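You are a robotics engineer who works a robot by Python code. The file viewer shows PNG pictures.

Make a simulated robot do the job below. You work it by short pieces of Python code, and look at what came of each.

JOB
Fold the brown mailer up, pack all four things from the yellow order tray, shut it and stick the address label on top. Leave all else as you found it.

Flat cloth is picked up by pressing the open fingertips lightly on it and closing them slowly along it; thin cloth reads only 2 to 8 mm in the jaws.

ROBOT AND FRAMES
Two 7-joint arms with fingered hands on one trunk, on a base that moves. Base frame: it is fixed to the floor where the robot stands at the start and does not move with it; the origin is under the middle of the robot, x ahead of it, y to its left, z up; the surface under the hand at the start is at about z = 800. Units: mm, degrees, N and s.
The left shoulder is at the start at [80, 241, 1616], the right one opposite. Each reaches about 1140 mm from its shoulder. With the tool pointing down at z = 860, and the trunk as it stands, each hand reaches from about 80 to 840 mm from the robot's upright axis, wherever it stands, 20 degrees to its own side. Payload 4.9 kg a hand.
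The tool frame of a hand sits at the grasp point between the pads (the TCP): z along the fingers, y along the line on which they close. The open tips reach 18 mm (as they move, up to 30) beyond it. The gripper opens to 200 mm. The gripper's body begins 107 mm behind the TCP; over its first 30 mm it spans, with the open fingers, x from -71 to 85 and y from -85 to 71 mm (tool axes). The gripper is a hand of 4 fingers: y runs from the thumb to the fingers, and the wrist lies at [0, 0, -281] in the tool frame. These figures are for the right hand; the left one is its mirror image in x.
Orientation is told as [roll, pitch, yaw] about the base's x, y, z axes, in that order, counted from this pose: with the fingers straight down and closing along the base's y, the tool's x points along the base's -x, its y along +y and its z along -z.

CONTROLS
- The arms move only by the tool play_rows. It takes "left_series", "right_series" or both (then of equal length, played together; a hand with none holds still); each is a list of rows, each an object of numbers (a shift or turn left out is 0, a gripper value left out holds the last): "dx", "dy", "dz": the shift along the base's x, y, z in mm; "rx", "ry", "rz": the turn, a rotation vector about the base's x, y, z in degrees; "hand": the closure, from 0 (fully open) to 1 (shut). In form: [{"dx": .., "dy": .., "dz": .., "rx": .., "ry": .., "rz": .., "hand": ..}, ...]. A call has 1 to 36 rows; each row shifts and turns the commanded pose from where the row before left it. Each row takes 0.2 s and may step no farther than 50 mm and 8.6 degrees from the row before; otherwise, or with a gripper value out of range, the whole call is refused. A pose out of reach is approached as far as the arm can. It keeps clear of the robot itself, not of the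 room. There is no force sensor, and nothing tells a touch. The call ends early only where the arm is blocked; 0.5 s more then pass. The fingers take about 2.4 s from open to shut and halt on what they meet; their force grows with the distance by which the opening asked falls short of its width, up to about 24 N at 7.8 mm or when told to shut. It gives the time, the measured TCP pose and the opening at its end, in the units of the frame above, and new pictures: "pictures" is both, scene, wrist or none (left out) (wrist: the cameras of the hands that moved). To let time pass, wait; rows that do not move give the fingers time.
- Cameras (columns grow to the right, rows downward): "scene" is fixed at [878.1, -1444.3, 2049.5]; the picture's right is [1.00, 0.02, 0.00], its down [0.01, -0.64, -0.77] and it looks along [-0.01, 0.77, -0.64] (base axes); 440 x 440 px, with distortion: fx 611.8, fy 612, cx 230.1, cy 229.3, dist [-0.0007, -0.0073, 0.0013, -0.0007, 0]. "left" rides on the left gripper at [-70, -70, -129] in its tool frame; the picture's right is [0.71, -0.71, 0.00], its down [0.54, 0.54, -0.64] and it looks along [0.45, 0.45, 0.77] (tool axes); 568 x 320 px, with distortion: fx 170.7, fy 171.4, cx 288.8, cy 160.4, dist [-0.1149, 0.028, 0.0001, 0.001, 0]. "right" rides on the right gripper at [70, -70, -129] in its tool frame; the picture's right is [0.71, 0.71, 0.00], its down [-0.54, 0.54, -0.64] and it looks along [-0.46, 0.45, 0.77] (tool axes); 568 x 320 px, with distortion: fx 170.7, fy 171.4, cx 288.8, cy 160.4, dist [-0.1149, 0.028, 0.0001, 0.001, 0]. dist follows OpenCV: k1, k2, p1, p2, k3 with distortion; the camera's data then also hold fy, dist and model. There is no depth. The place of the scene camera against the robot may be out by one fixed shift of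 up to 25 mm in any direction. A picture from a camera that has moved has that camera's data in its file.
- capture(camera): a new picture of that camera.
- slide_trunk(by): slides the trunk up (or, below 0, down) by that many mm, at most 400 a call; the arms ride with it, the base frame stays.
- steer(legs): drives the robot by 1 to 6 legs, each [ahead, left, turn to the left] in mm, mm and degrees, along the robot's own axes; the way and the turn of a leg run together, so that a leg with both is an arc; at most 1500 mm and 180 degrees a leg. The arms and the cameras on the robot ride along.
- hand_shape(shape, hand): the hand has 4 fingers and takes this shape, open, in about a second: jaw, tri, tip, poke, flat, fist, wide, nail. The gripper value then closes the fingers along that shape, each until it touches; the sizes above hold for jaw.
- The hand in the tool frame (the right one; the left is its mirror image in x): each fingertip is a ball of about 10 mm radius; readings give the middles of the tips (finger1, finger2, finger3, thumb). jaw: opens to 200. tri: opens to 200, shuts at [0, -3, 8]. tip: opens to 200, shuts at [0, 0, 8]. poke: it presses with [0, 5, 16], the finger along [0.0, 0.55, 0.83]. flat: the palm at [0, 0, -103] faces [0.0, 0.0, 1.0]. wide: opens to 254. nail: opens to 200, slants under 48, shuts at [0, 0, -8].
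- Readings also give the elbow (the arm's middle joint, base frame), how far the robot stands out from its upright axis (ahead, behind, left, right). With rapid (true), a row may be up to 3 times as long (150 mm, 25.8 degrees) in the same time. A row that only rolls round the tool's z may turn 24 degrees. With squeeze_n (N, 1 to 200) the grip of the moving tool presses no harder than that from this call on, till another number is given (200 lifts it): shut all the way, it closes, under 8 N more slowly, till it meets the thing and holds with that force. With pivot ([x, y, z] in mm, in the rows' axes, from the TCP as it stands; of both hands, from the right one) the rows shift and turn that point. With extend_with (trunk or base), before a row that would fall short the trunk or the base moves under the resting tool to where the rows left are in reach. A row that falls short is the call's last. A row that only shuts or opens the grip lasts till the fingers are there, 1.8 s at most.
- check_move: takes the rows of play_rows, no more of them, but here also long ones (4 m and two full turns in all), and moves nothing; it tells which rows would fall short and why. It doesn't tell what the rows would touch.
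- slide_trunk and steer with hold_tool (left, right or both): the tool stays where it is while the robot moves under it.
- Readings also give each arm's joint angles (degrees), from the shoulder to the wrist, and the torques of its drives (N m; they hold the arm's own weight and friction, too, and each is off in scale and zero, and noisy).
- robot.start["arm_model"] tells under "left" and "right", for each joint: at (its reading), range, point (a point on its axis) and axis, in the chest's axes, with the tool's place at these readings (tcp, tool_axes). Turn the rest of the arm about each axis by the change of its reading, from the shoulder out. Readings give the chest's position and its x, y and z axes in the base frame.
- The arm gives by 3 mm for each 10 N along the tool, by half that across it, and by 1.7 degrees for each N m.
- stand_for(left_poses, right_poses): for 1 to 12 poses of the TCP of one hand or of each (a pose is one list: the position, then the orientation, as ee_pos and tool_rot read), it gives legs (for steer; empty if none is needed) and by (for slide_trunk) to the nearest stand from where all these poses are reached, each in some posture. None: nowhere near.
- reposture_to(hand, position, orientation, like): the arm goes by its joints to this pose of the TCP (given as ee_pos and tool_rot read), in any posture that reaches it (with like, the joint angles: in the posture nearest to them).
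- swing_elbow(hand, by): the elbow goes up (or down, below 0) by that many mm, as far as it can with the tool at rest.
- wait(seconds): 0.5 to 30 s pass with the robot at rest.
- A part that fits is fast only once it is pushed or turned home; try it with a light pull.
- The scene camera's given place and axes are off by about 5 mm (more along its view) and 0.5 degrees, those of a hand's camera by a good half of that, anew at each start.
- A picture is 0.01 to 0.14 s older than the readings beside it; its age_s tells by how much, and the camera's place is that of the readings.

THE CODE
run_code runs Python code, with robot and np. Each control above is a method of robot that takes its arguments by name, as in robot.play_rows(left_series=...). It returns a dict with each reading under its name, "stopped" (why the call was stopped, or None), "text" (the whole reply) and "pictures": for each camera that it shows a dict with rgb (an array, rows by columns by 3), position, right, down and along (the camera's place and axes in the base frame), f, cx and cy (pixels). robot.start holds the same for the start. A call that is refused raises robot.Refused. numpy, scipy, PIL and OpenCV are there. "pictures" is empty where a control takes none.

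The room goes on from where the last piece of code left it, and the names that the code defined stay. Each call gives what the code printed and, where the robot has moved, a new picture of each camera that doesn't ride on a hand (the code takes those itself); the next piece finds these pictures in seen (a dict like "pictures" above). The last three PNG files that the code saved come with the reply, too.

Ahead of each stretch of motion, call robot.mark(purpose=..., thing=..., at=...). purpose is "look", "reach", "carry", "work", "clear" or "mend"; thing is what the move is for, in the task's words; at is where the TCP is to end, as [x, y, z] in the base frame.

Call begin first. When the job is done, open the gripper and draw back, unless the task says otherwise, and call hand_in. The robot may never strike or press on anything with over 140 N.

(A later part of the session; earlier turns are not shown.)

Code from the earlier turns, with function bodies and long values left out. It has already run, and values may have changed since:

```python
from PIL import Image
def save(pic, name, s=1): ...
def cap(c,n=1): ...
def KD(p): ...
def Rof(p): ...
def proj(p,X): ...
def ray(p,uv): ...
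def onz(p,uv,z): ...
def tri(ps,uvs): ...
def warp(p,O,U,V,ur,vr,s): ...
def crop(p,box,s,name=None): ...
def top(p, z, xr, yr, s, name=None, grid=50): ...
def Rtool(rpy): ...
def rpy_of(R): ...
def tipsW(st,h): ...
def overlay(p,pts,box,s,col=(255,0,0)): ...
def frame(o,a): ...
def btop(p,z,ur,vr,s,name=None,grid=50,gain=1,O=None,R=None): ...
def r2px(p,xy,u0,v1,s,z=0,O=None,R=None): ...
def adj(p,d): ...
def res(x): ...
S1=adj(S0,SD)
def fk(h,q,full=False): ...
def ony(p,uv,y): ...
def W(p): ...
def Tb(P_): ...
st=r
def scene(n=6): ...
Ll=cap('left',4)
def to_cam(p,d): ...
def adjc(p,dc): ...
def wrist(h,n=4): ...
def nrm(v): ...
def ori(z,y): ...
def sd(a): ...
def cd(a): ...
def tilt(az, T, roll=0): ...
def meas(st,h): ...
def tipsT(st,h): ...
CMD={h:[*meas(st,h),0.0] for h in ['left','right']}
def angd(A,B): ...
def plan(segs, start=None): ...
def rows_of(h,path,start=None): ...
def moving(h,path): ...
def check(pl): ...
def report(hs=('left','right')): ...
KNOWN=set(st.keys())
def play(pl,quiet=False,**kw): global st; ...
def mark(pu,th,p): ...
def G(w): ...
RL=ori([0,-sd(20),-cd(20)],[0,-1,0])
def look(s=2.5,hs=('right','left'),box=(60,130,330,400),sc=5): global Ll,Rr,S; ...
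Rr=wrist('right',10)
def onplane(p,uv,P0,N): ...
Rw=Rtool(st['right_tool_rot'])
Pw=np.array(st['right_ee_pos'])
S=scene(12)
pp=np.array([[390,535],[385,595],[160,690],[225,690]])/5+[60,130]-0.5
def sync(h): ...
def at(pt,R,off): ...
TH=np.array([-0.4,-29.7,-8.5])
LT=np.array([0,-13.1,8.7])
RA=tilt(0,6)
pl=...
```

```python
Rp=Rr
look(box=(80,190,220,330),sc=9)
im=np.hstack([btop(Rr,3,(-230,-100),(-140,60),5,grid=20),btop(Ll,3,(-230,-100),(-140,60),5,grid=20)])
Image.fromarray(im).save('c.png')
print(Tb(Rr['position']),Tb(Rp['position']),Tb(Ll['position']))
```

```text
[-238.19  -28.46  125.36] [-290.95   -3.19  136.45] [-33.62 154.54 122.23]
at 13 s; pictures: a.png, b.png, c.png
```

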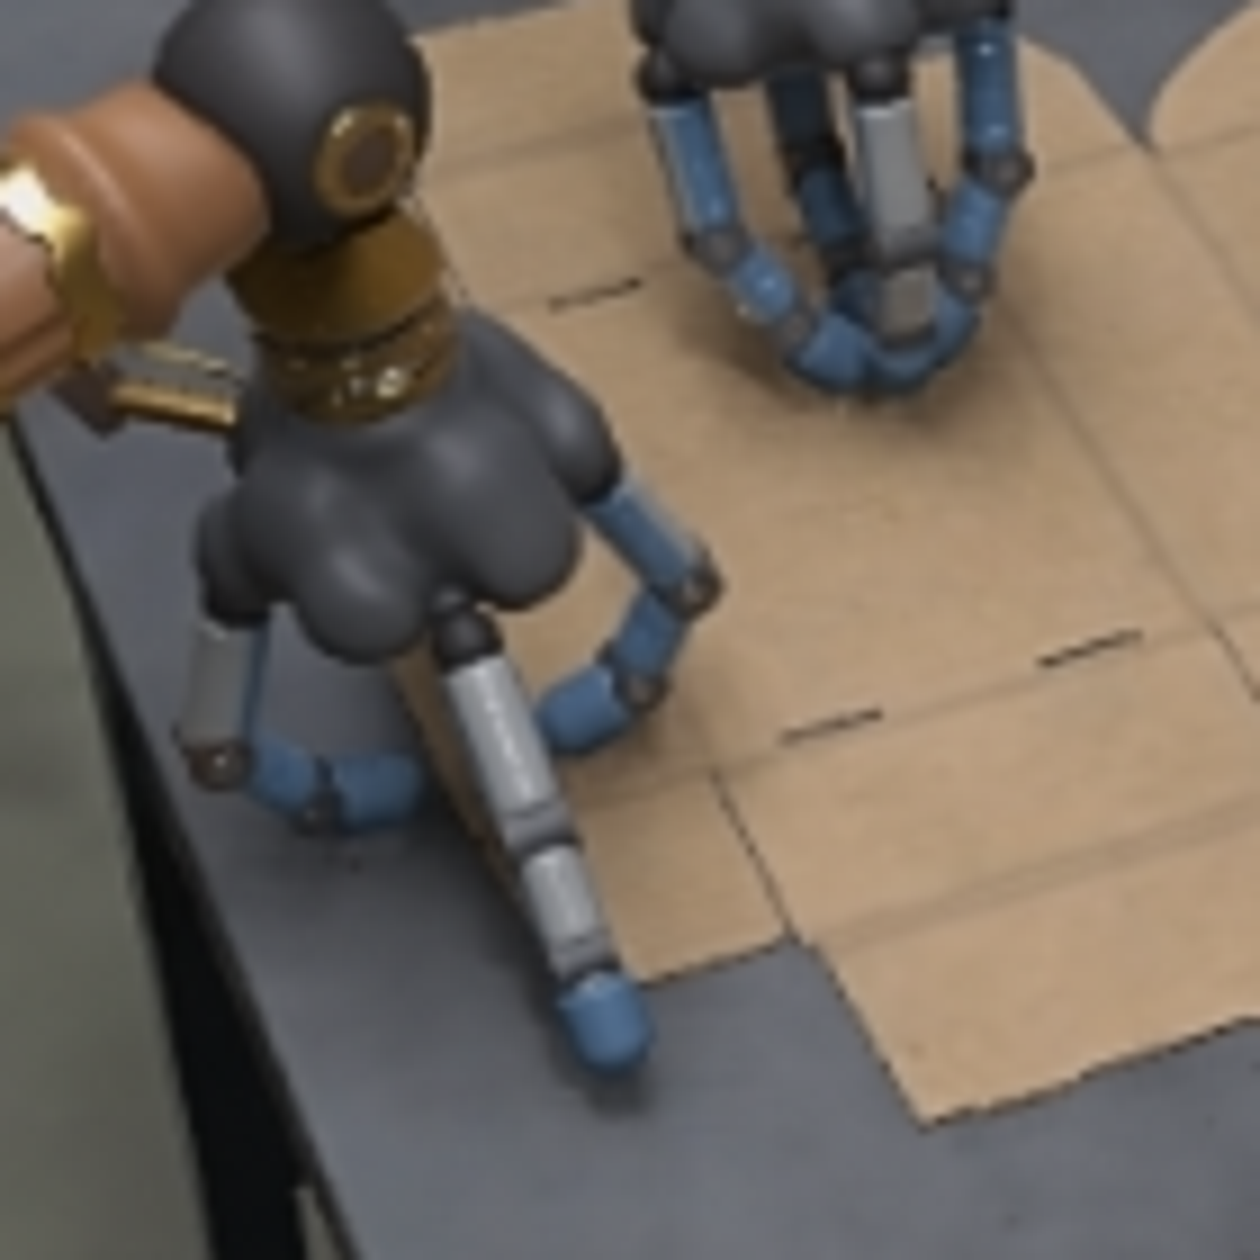

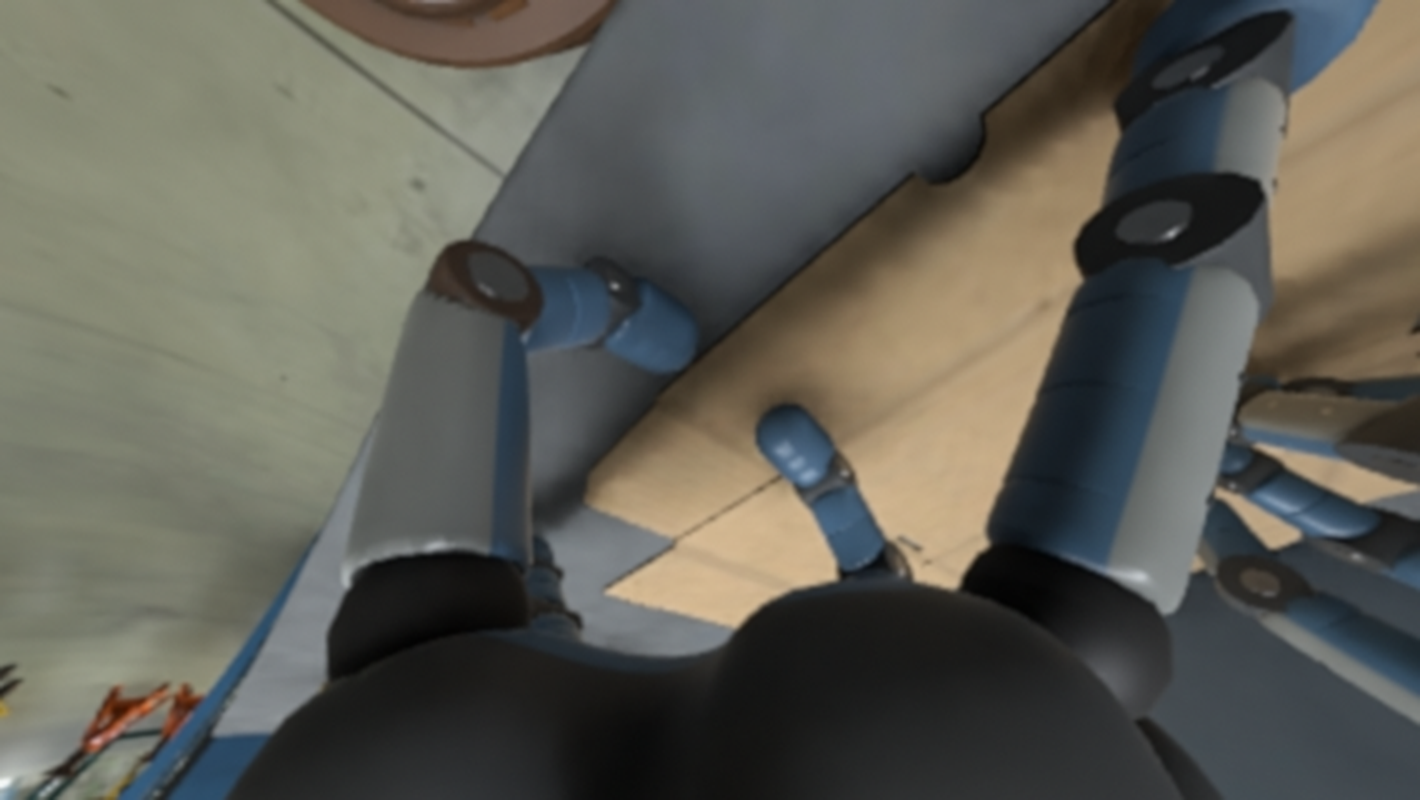

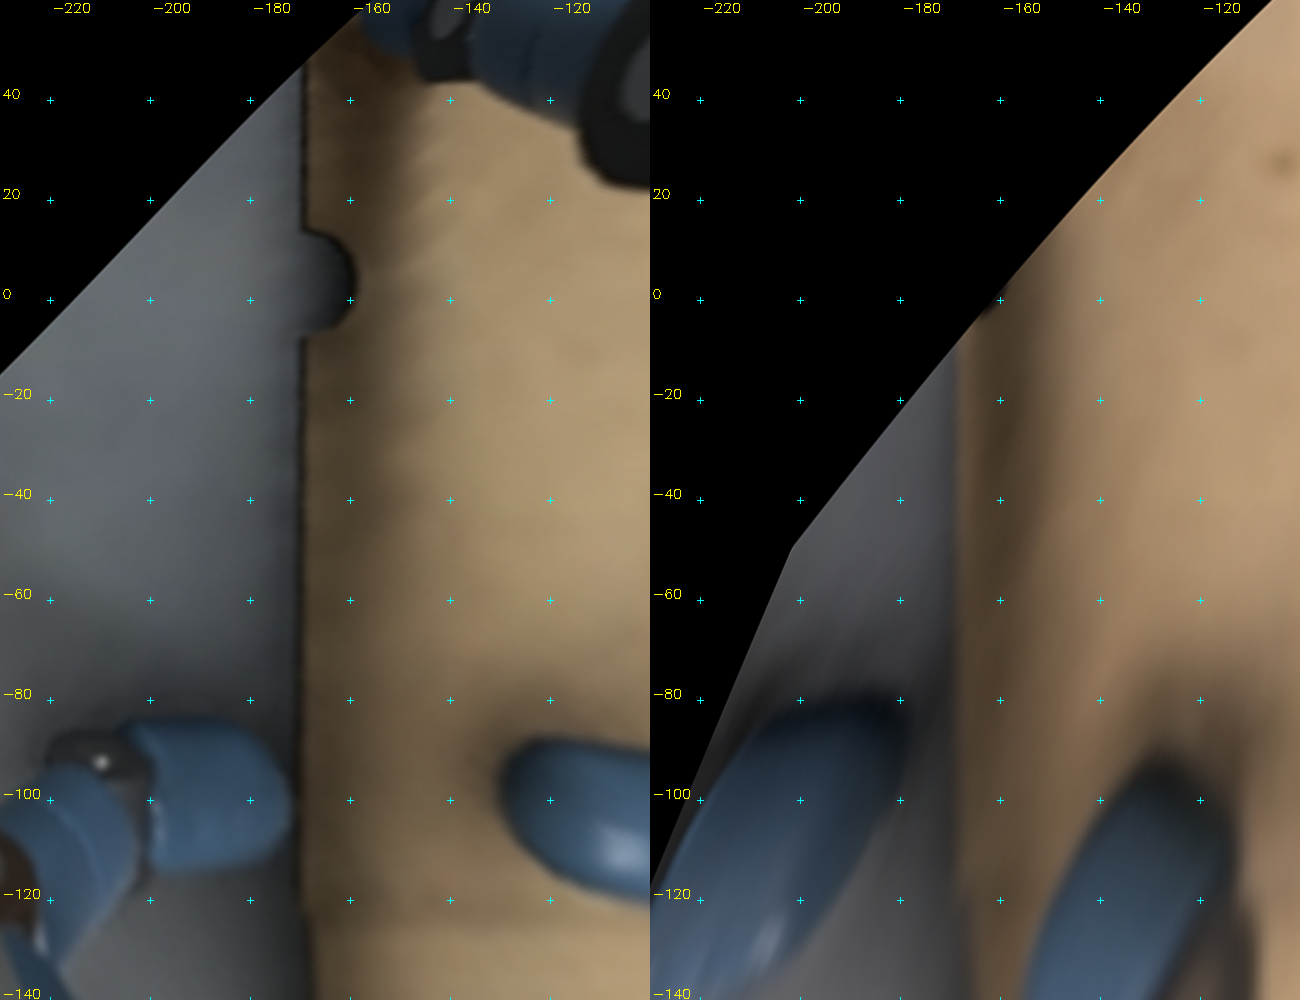

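```python
KNOWN|={"left joints allow a turn about the tool's z of","right joints allow a turn about the tool's z of"}
mark('work','brown mailer',at([-187,-98,8.5],RA,TH))
play(plan([dict(right=(at([-187,-98,8.5],RA,TH),RA),v=3)]))
print(tipsT(st,'right'))
```

```text
left pos [35.61 45.99 24.3 ] err [0.61 3.32 2.64] rot err [ 0.1  -0.1  -0.05] w 4.9 
   q [8.7, 13.1, -21.3, 82.2, 24.1, -89.7, -76.5] tau [-1.66, 19.94, -0.49, 8.71, 0.29, 0.82, 0.09] 
   tips [[-13.0, 1.0, 8.1], [0.0, 13.5, 9.2], [13.1, 1.2, 9.2], [-0.2, -11.0, 8.0]]
right pos [-154.69  -96.31    5.5 ] err [1.88 1.29 2.35] rot err [ 0.2  -0.2  -0.35] w 40.2 
   q [0.7, -12.9, -21.9, 108.1, -6.8, -90.1, 20.1] tau [-2.71, 9.23, 0.44, 12.87, -0.12, 0.13, 0.09] 
   tips [[145.4, -0.9, -12.8], [-0.5, 28.9, -8.7], [-146.7, -0.3, -13.2], [-0.4, -29.7, -8.5]]
[[-156.08   49.06   18.64]
 [-126.9   -97.02   17.27]
 [-157.31 -243.04   18.08]
 [-185.14  -96.54   10.74]]
at 14 s; pictures: scene
```

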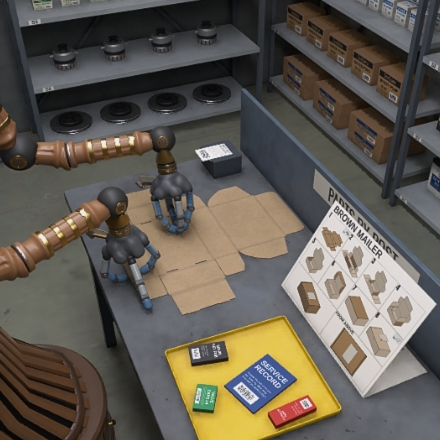

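```python
mark('work','brown mailer',at([-172,-98,30],RA,TH))
play(plan([dict(right=(at([-176,-98,9.0],RA,TH),RA),v=3)]))
print(tipsT(st,'right'))
Rr=wrist('right'); crop(Rr,(170,60,420,245),5,'a.png')
def arcF(th,r=89.5,off=8.7): # thumb ball centre for front wall angle th (ball rides just over the edge)
    return np.array([-86.5-r*cd(th),-98,off+2+82*sd(th)])
play(plan([dict(right=(at([-175.3,-98,16],RA,TH),RA),v=3),dict(right=(at([-173.5,-98,28],tilt(0,12),TH),tilt(0,12)),v=5)]))
print(tipsT(st,'right'))
Rr=wrist('right'); save(Rr,'b.png',2.5); Ll=wrist('left'); save(Ll,'c.png',2.5)
```

```text
left pos [35.77 44.16 25.6 ] err [0.77 1.49 3.94] rot err [-0.   -0.1  -0.05] w 6.3 
   q [8.6, 13.1, -21.3, 82.2, 24.2, -89.7, -76.5] tau [-0.66, 19.62, 0.24, 8.31, -0.12, 0.77, 0.09] 
   tips [[-13.1, 0.0, 8.1], [0.0, 13.5, 9.2], [12.5, 0.5, 9.1], [-0.9, -12.0, 7.3]]
right pos [-144.88  -96.47    5.2 ] err [0.69 1.13 1.55] rot err [ 0.2  -0.1  -0.35] w 40.2 
   q [0.8, -11.5, -21.9, 107.1, -6.3, -90.5, 20.1] tau [-2.61, 11.94, 0.56, 13.6, -0.14, 0.38, 0.14] 
   tips [[145.4, -0.9, -12.8], [-0.5, 28.9, -8.7], [-146.7, -0.3, -13.2], [-0.4, -29.7, -8.5]]
[[-146.25   48.9    18.34]
 [-117.07  -97.18   16.92]
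 [-147.48 -243.2    17.78]
 [-175.32  -96.7    10.49]]
left pos [35.79 43.49 26.  ] err [0.79 0.82 4.34] rot err [-0.   -0.1  -0.05] w 5.0 
   q [8.6, 13.2, -21.3, 82.2, 24.2, -89.7, -76.5] tau [-0.46, 19.45, 0.37, 7.93, -0.36, 0.62, 0.03] 
   tips [[-13.1, 0.0, 8.1], [0.0, 13.5, 9.2], [12.5, 0.5, 9.1], [1.2, -11.9, 8.1]]
right pos [-141.52  -95.58   26.5 ] err [1.17 2.02 0.64] rot err [ 0.   -0.4   0.15] w 39.3 
   q [-0.1, -14.8, -21.5, 112.1, -9.6, -86.5, 19.6] tau [-2.87, 9.29, -0.5, 14.65, -0.44, 0.35, 0.15] 
   tips [[145.4, -0.9, -12.8], [-0.5, 28.9, -8.7], [-146.7, -0.3, -13.2], [-0.8, -30.4, -7.2]]
[[-145.52   49.81   38.81]
 [-115.16  -96.01   41.2 ]
 [-144.26 -242.28   39.33]
 [-172.75  -96.46   27.  ]]
at 17 s; pictures: scene, a.png, b.png, c.png
```

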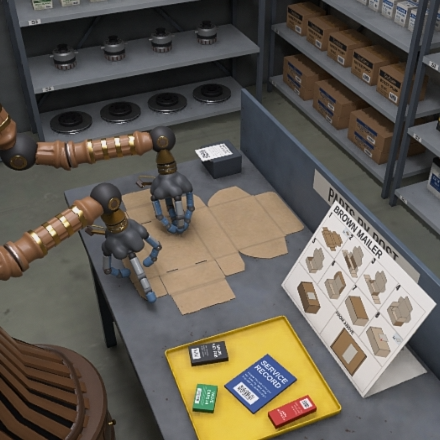

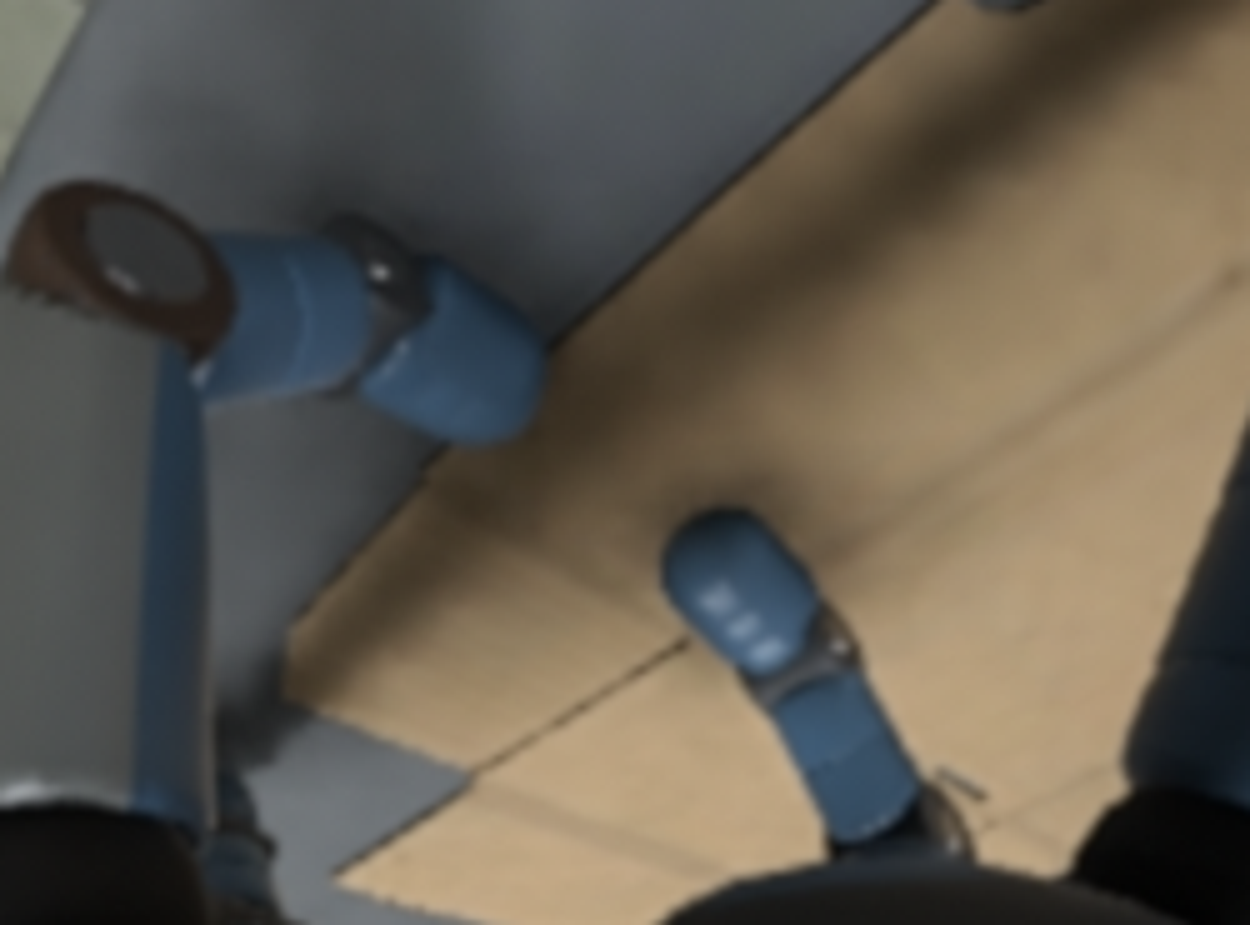

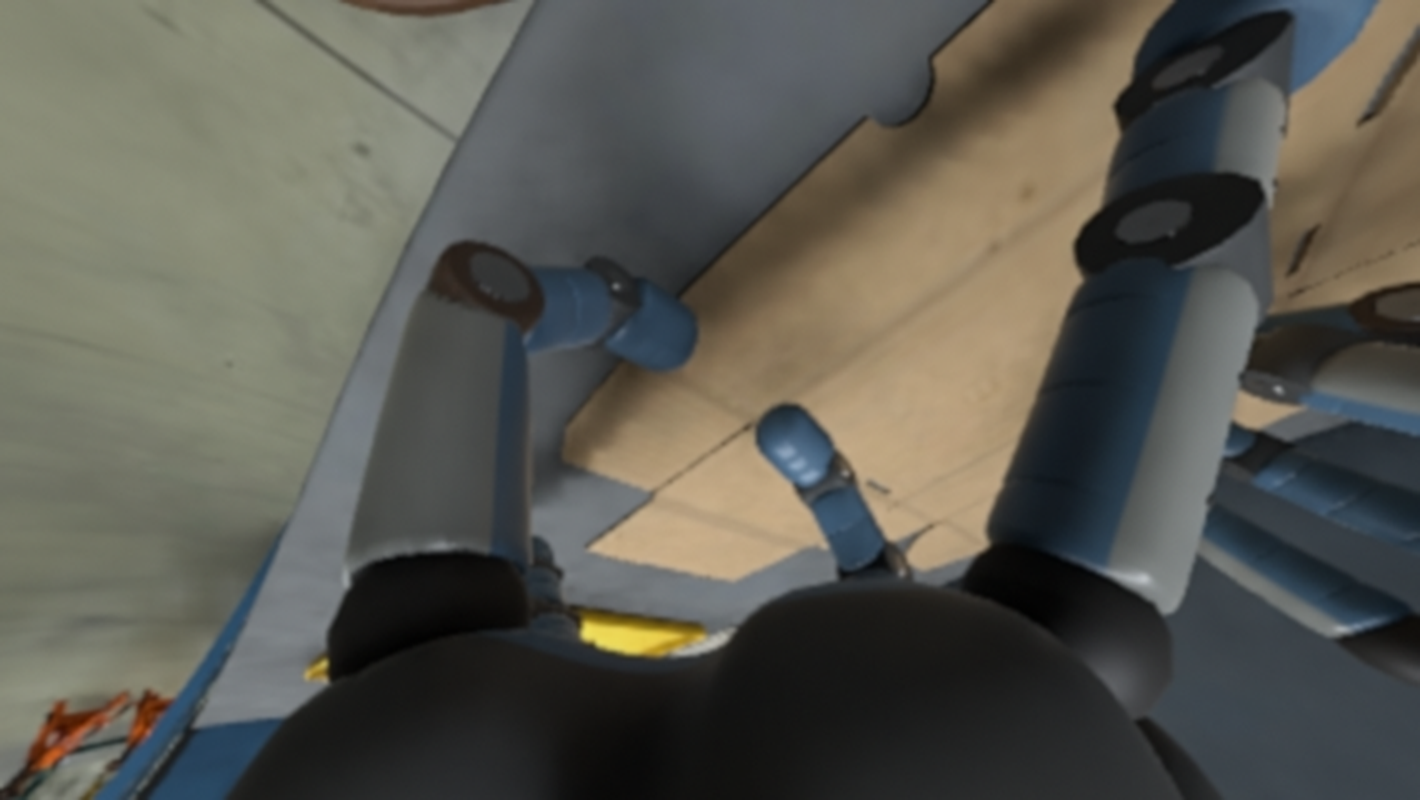

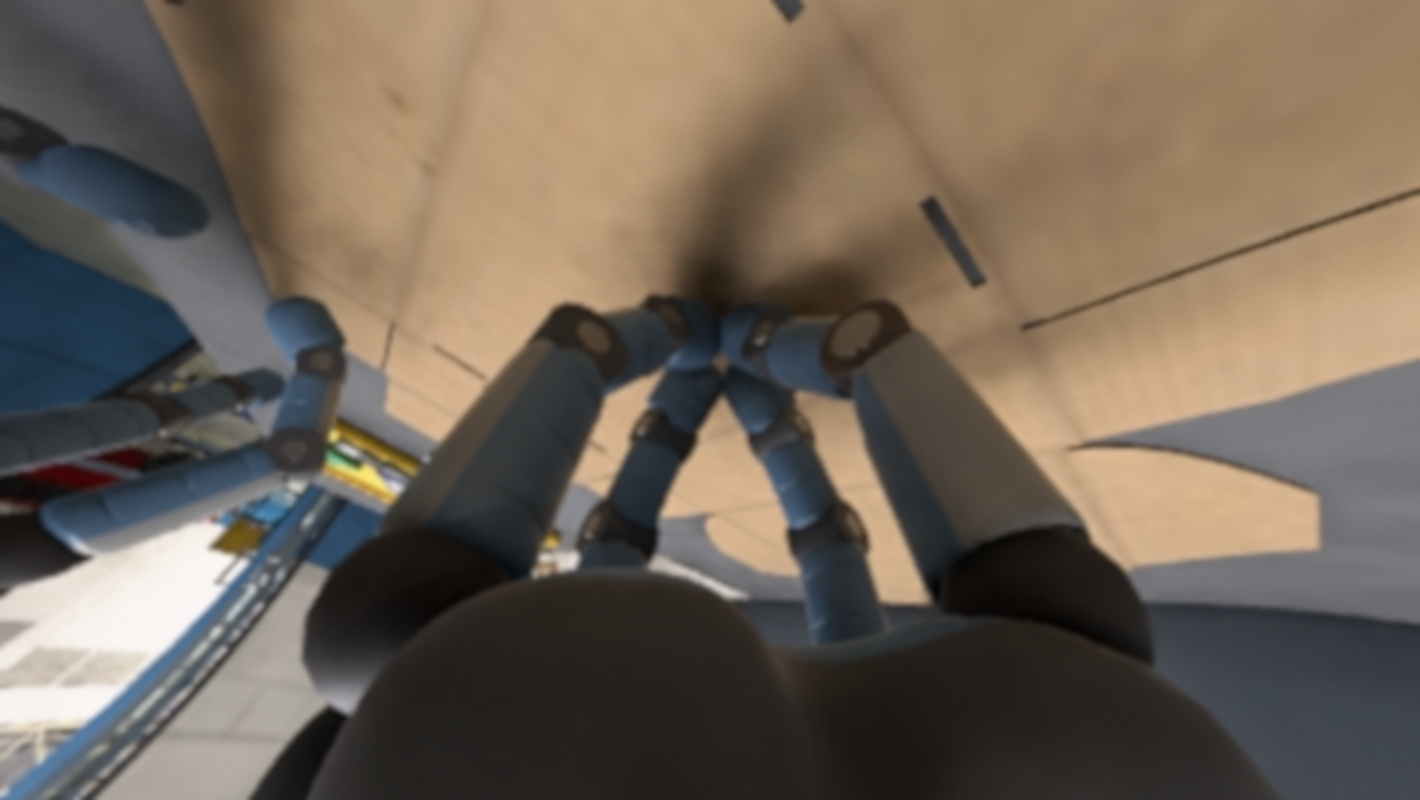

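```python
S=scene(12)
a=btop(S1,3,(-200,450),(-325,325),2,gain=1.5,grid=0); b=btop(S,3,(-200,450),(-325,325),2,gain=1.5,grid=0)
Image.fromarray(np.clip(128+2*(b.astype(int)-a.astype(int)),0,255).astype(np.uint8)).save('a.png')
im=np.hstack([btop(Rr,3,(-230,-100),(-140,60),5,grid=20),btop(Ll,3,(-230,-100),(-140,60),5,grid=20)])
Image.fromarray(im).save('c.png')
print(st['text'])
```

```text
t: 17.0
left_ee_pos: [714.7, 51.2, 826.0]
left_tool_rot: [20.0, 0.1, -155.7]
left_gripper_width: 5.0
left_shape: jaw
left_fingertips: [[-13.1, 0.0, 8.1], [0.0, 13.5, 9.2], [12.5, 0.5, 9.1], [1.2, -11.9, 8.1]]
left_joint angles: [8.6, 13.2, -21.3, 82.2, 24.2, -89.7, -76.5]
left_joint torques: [-0.46, 19.45, 0.37, 7.93, -0.36, 0.62, 0.03]
left_elbow: [268.8, 53.4, 1098.7]
right_ee_pos: [610.5, -148.6, 826.5]
right_tool_rot: [12.4, 0.0, -65.5]
right_gripper_width: 39.3
right_shape: nail
right_fingertips: [[145.4, -0.9, -12.8], [-0.5, 28.9, -8.7], [-146.7, -0.3, -13.2], [-0.8, -30.4, -7.2]]
right_joint angles: [-0.1, -14.8, -21.5, 112.1, -9.6, -86.5, 19.6]
right_joint torques: [-2.87, 9.29, -0.5, 14.65, -0.44, 0.35, 0.15]
right_elbow: [259.9, -470.8, 1084.3]
right joints allow a turn about the tool's z of: [90.0, -200.0]
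trunk travel left (down, up): [-543.0, 297.0]
robot x, y, heading: [167.0, -261.1, 24.0]
stands out: [699.0, 300.0, 330.0, 319.0]
chest position: [169.6, -262.3, 1526.0]
chest axes: [[0.9132, 0.4075, -0.0015], [-0.4075, 0.9132, -0.0002], [0.0013, 0.0008, 1.0]]
at 17 s; pictures: a.png, c.png
```

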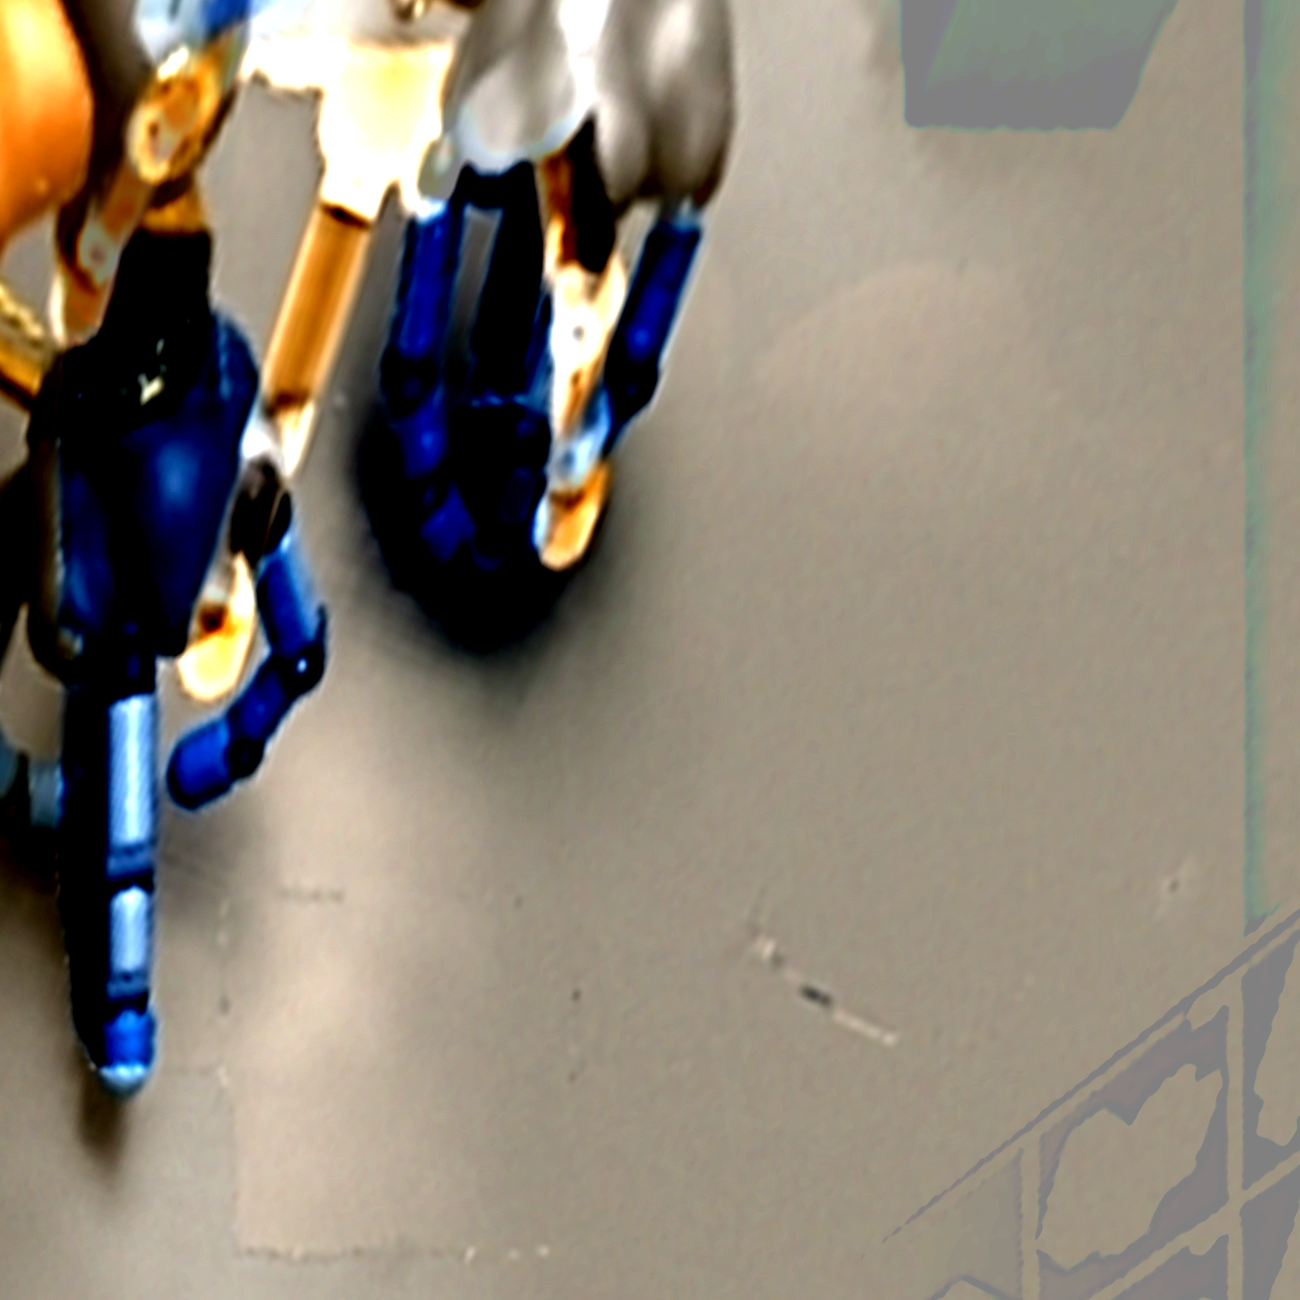

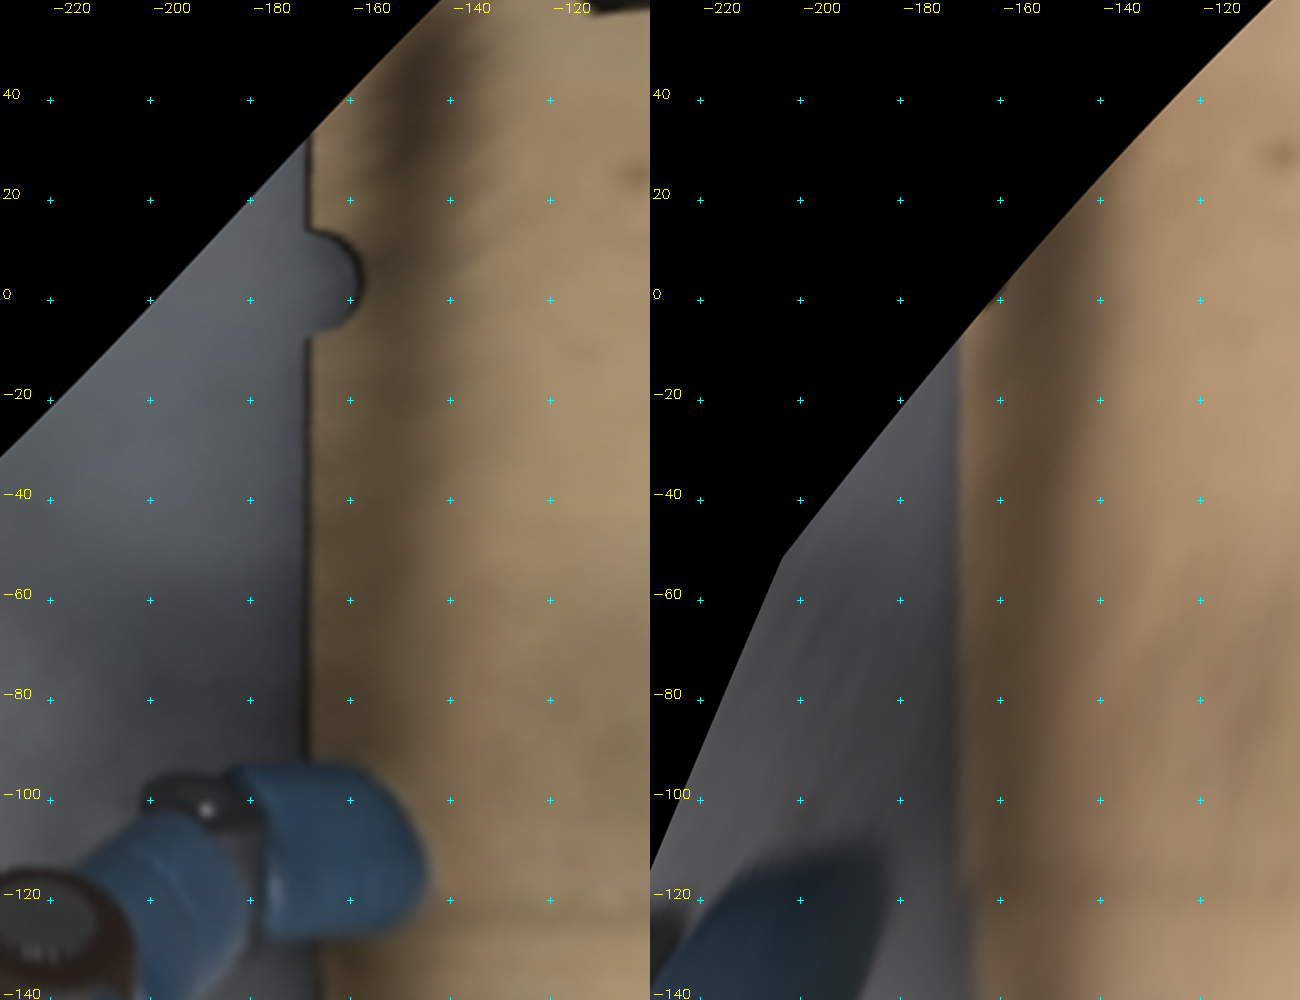

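```python
RA=tilt(0,4)
mark('mend','brown mailer',at([-172,-98,8.8],RA,TH))
play(plan([dict(right=(at([-183,-98,16],RA,TH),RA),v=8),dict(right=(at([-183,-98,8.5],RA,TH),RA),v=4),dict(right=(at([-172,-98,8.5],RA,TH),RA),v=2.5)]))
print(tipsT(st,'right'))
Rr=wrist('right'); crop(Rr,(170,60,420,245),5,'a.png'); Ll=wrist('left')
im=np.hstack([btop(Rr,3,(-230,-100),(-140,60),5,grid=20),btop(Ll,3,(-230,-100),(-140,60),5,grid=20)])
Image.fromarray(im).save('c.png')
S=scene(8)
def sdiff(A,B,name,box=(60,130,330,400),s=4):
    d=np.clip(128+3*(B['rgb'].astype(int)-A['rgb'].astype(int)),0,255).astype(np.uint8); crop({'rgb':d},box,s,name)
sdiff(S1,S,'b.png')
```

```text
left pos [35.75 43.4  26.2 ] err [0.75 0.73 4.54] rot err [-0.   -0.2  -0.05] w 4.9 
   q [8.6, 13.2, -21.3, 82.2, 24.2, -89.7, -76.5] tau [-0.41, 18.91, 0.2, 7.6, -0.27, 0.54, 0.0] 
   tips [[-13.1, 0.0, 8.1], [0.0, 13.5, 9.2], [12.5, 0.5, 9.1], [1.2, -11.9, 8.1]]
right pos [-143.5   -97.53    4.7 ] err [-1.72  0.07  2.61] rot err [ 0.1   0.1  -0.15] w 41.0 
   q [1.0, -9.9, -21.9, 105.7, -4.9, -92.7, 19.9] tau [-2.27, 14.55, 0.01, 12.52, -0.17, 1.65, 0.11] 
   tips [[145.4, -0.9, -12.8], [-0.5, 28.9, -8.7], [-146.7, -0.3, -13.2], [-0.1, -30.9, -7.6]]
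[[-144.89   47.85   17.66]
 [-115.26  -98.12   15.34]
 [-145.08 -244.25   17.59]
 [-174.84  -97.56   10.18]]
at 19 s; pictures: scene, a.png, c.png, b.png
```

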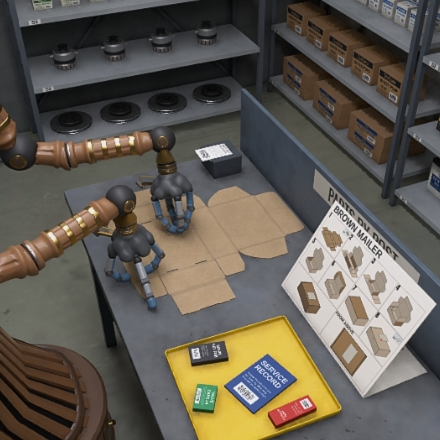

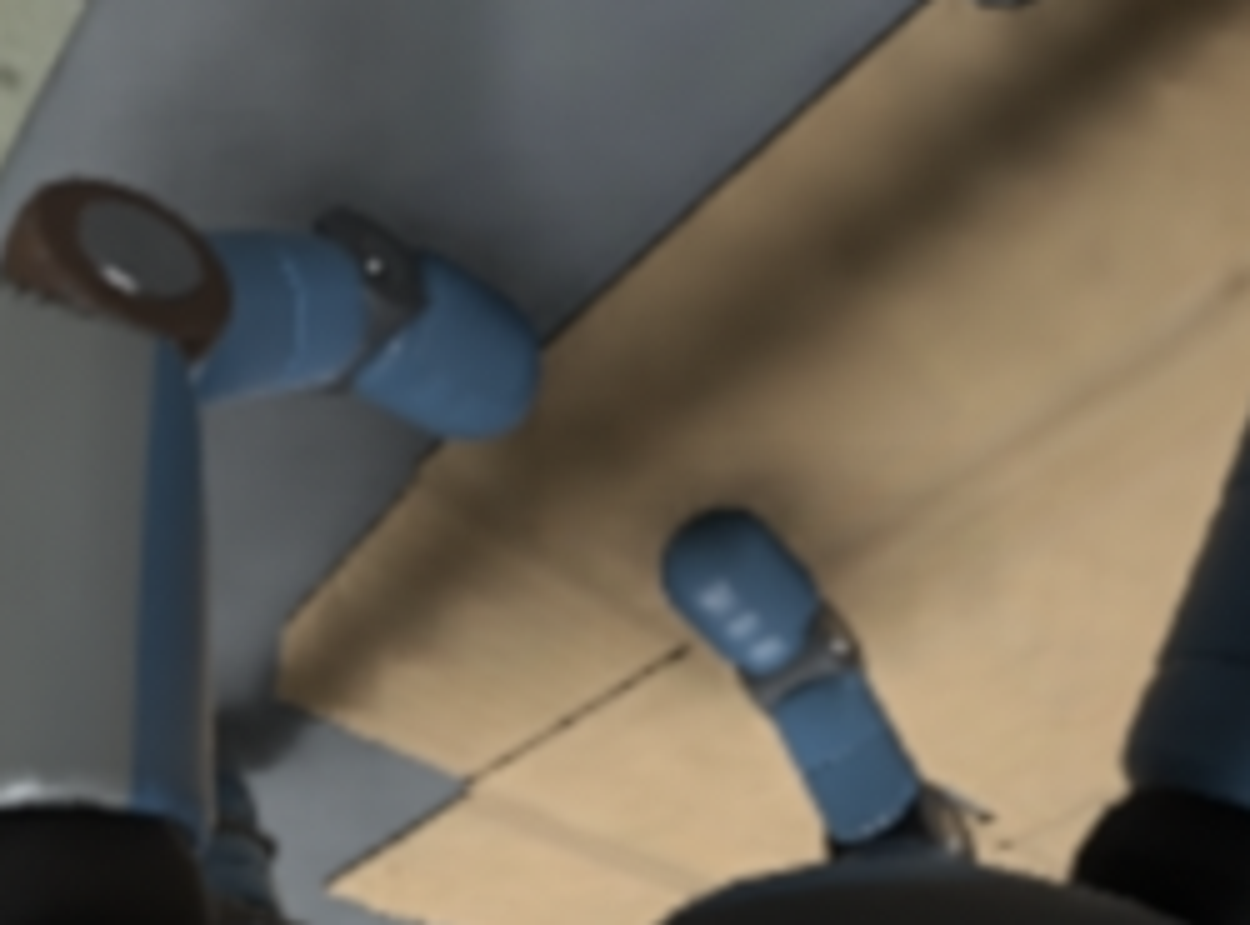

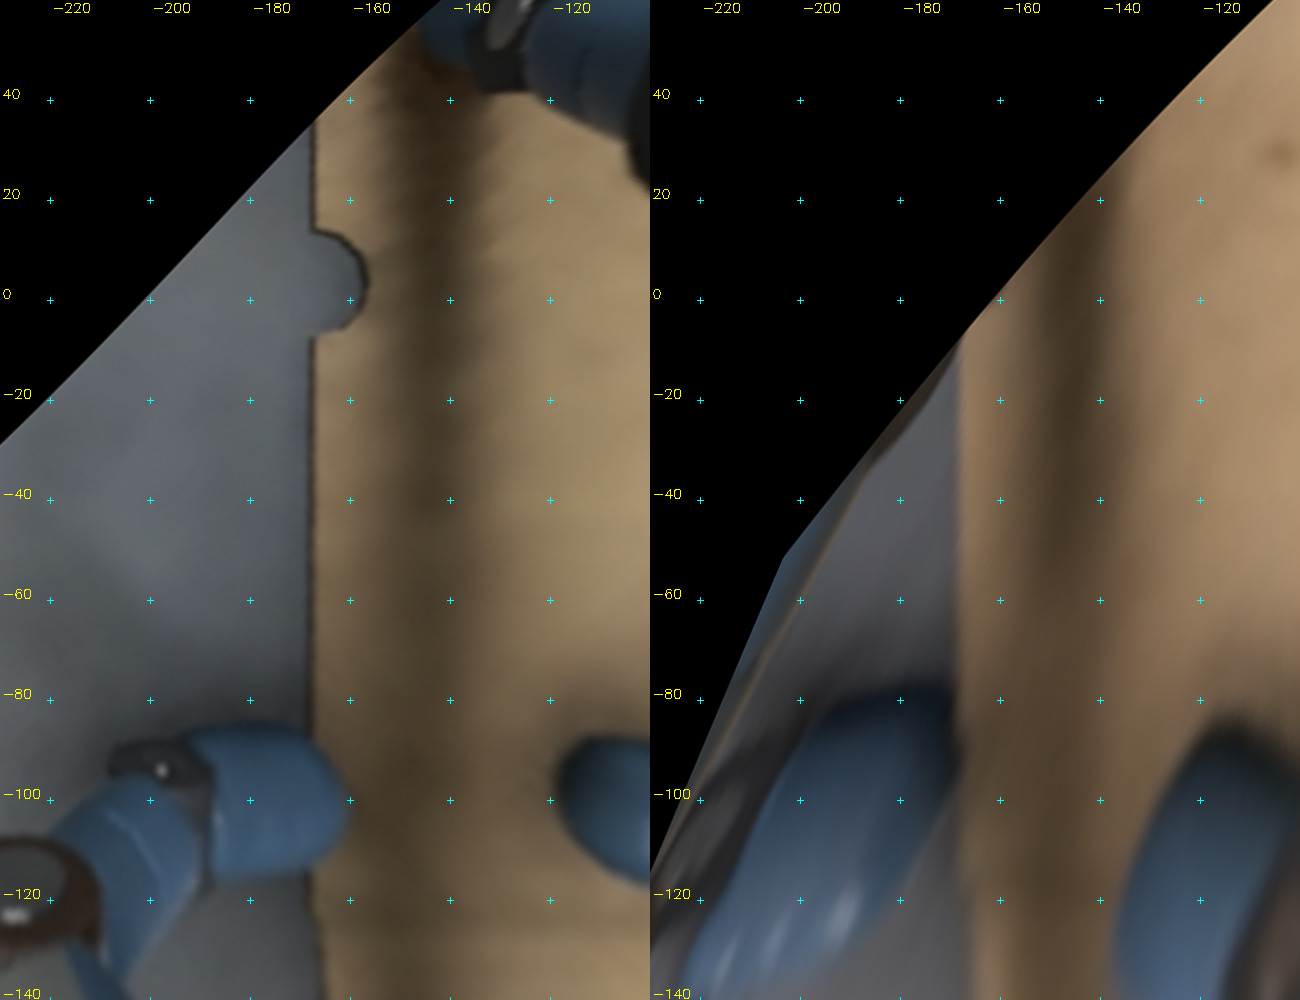

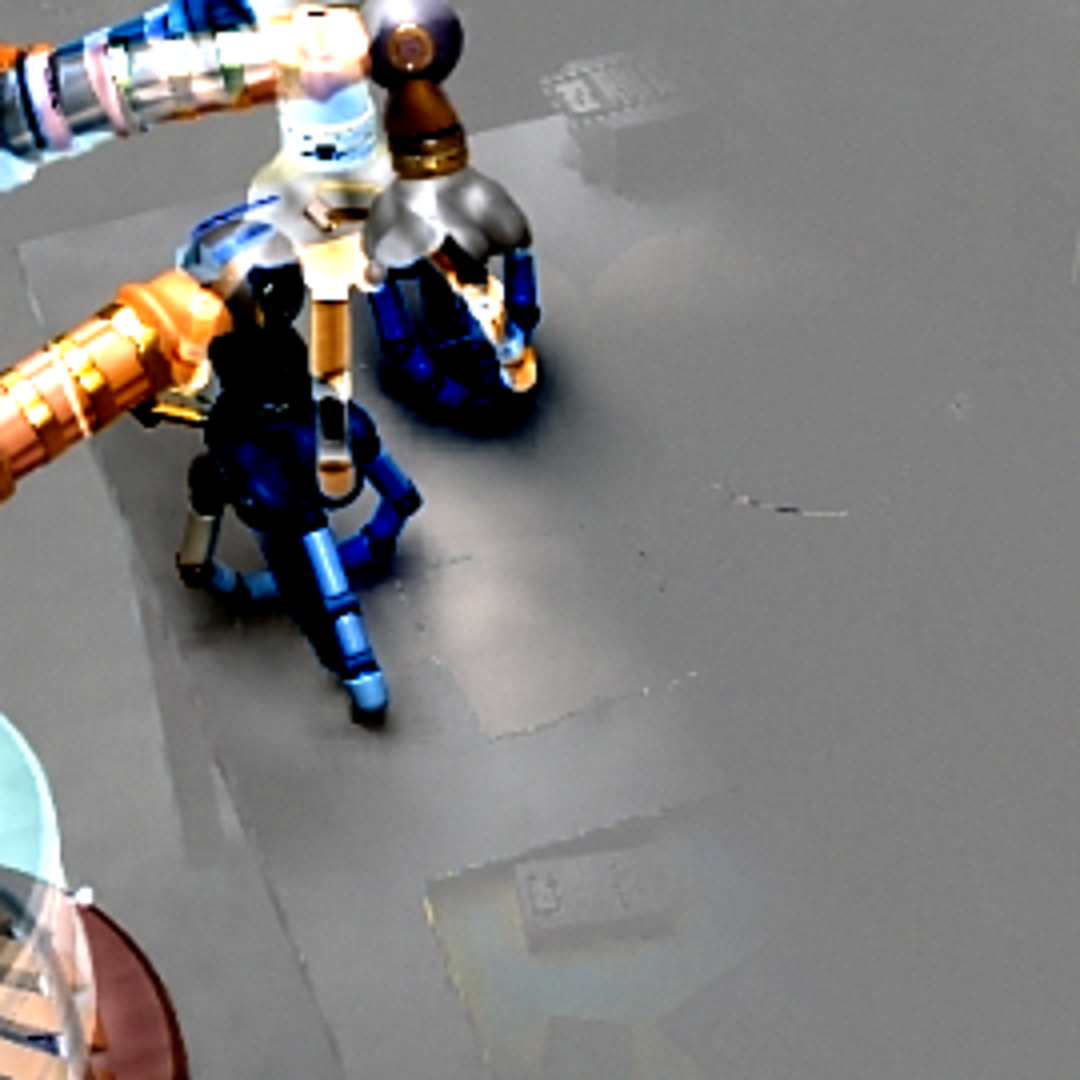

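```python
mark('work','brown mailer',at([-171,-98,22],RA,TH))
play(plan([dict(right=(at([-171.8,-98,14],RA,TH),RA),v=2),dict(right=(at([-171,-98,22],RA,TH),RA),v=3)]))
print(tipsT(st,'right'))
Rr=wrist('right'); save(Rr,'b.png',2.5); Ll=wrist('left'); save(Ll,'c.png',2.5)
S=scene(8); sdiff(S1,S,'a.png')
```

```text
left pos [35.78 45.14 25.7 ] err [0.78 2.48 4.04] rot err [-0.   -0.2  -0.05] w 5.1 
   q [8.6, 13.1, -21.3, 82.3, 24.2, -89.6, -76.5] tau [-0.52, 17.91, 0.34, 8.07, -0.24, 0.19, 0.09] 
   tips [[-13.1, 0.0, 8.1], [0.0, 13.5, 9.2], [12.5, 0.5, 9.1], [1.2, -11.9, 8.1]]
right pos [-139.41  -97.96   15.8 ] err [ 1.37 -0.36  0.21] rot err [ 0.2  -0.2  -0.05] w 39.9 
   q [0.9, -9.7, -21.9, 107.3, -5.0, -94.1, 20.0] tau [-3.09, 13.41, 0.54, 13.29, -0.28, 0.1, 0.14] 
   tips [[145.4, -0.9, -12.8], [-0.5, 28.9, -8.7], [-146.7, -0.3, -13.2], [-0.1, -29.4, -9.1]]
[[-141.12   47.4    29.01]
 [-111.22  -98.52   26.59]
 [-140.8  -244.7    28.43]
 [-169.4   -98.05   22.72]]
at 21 s; pictures: scene, b.png, c.png, a.png
```

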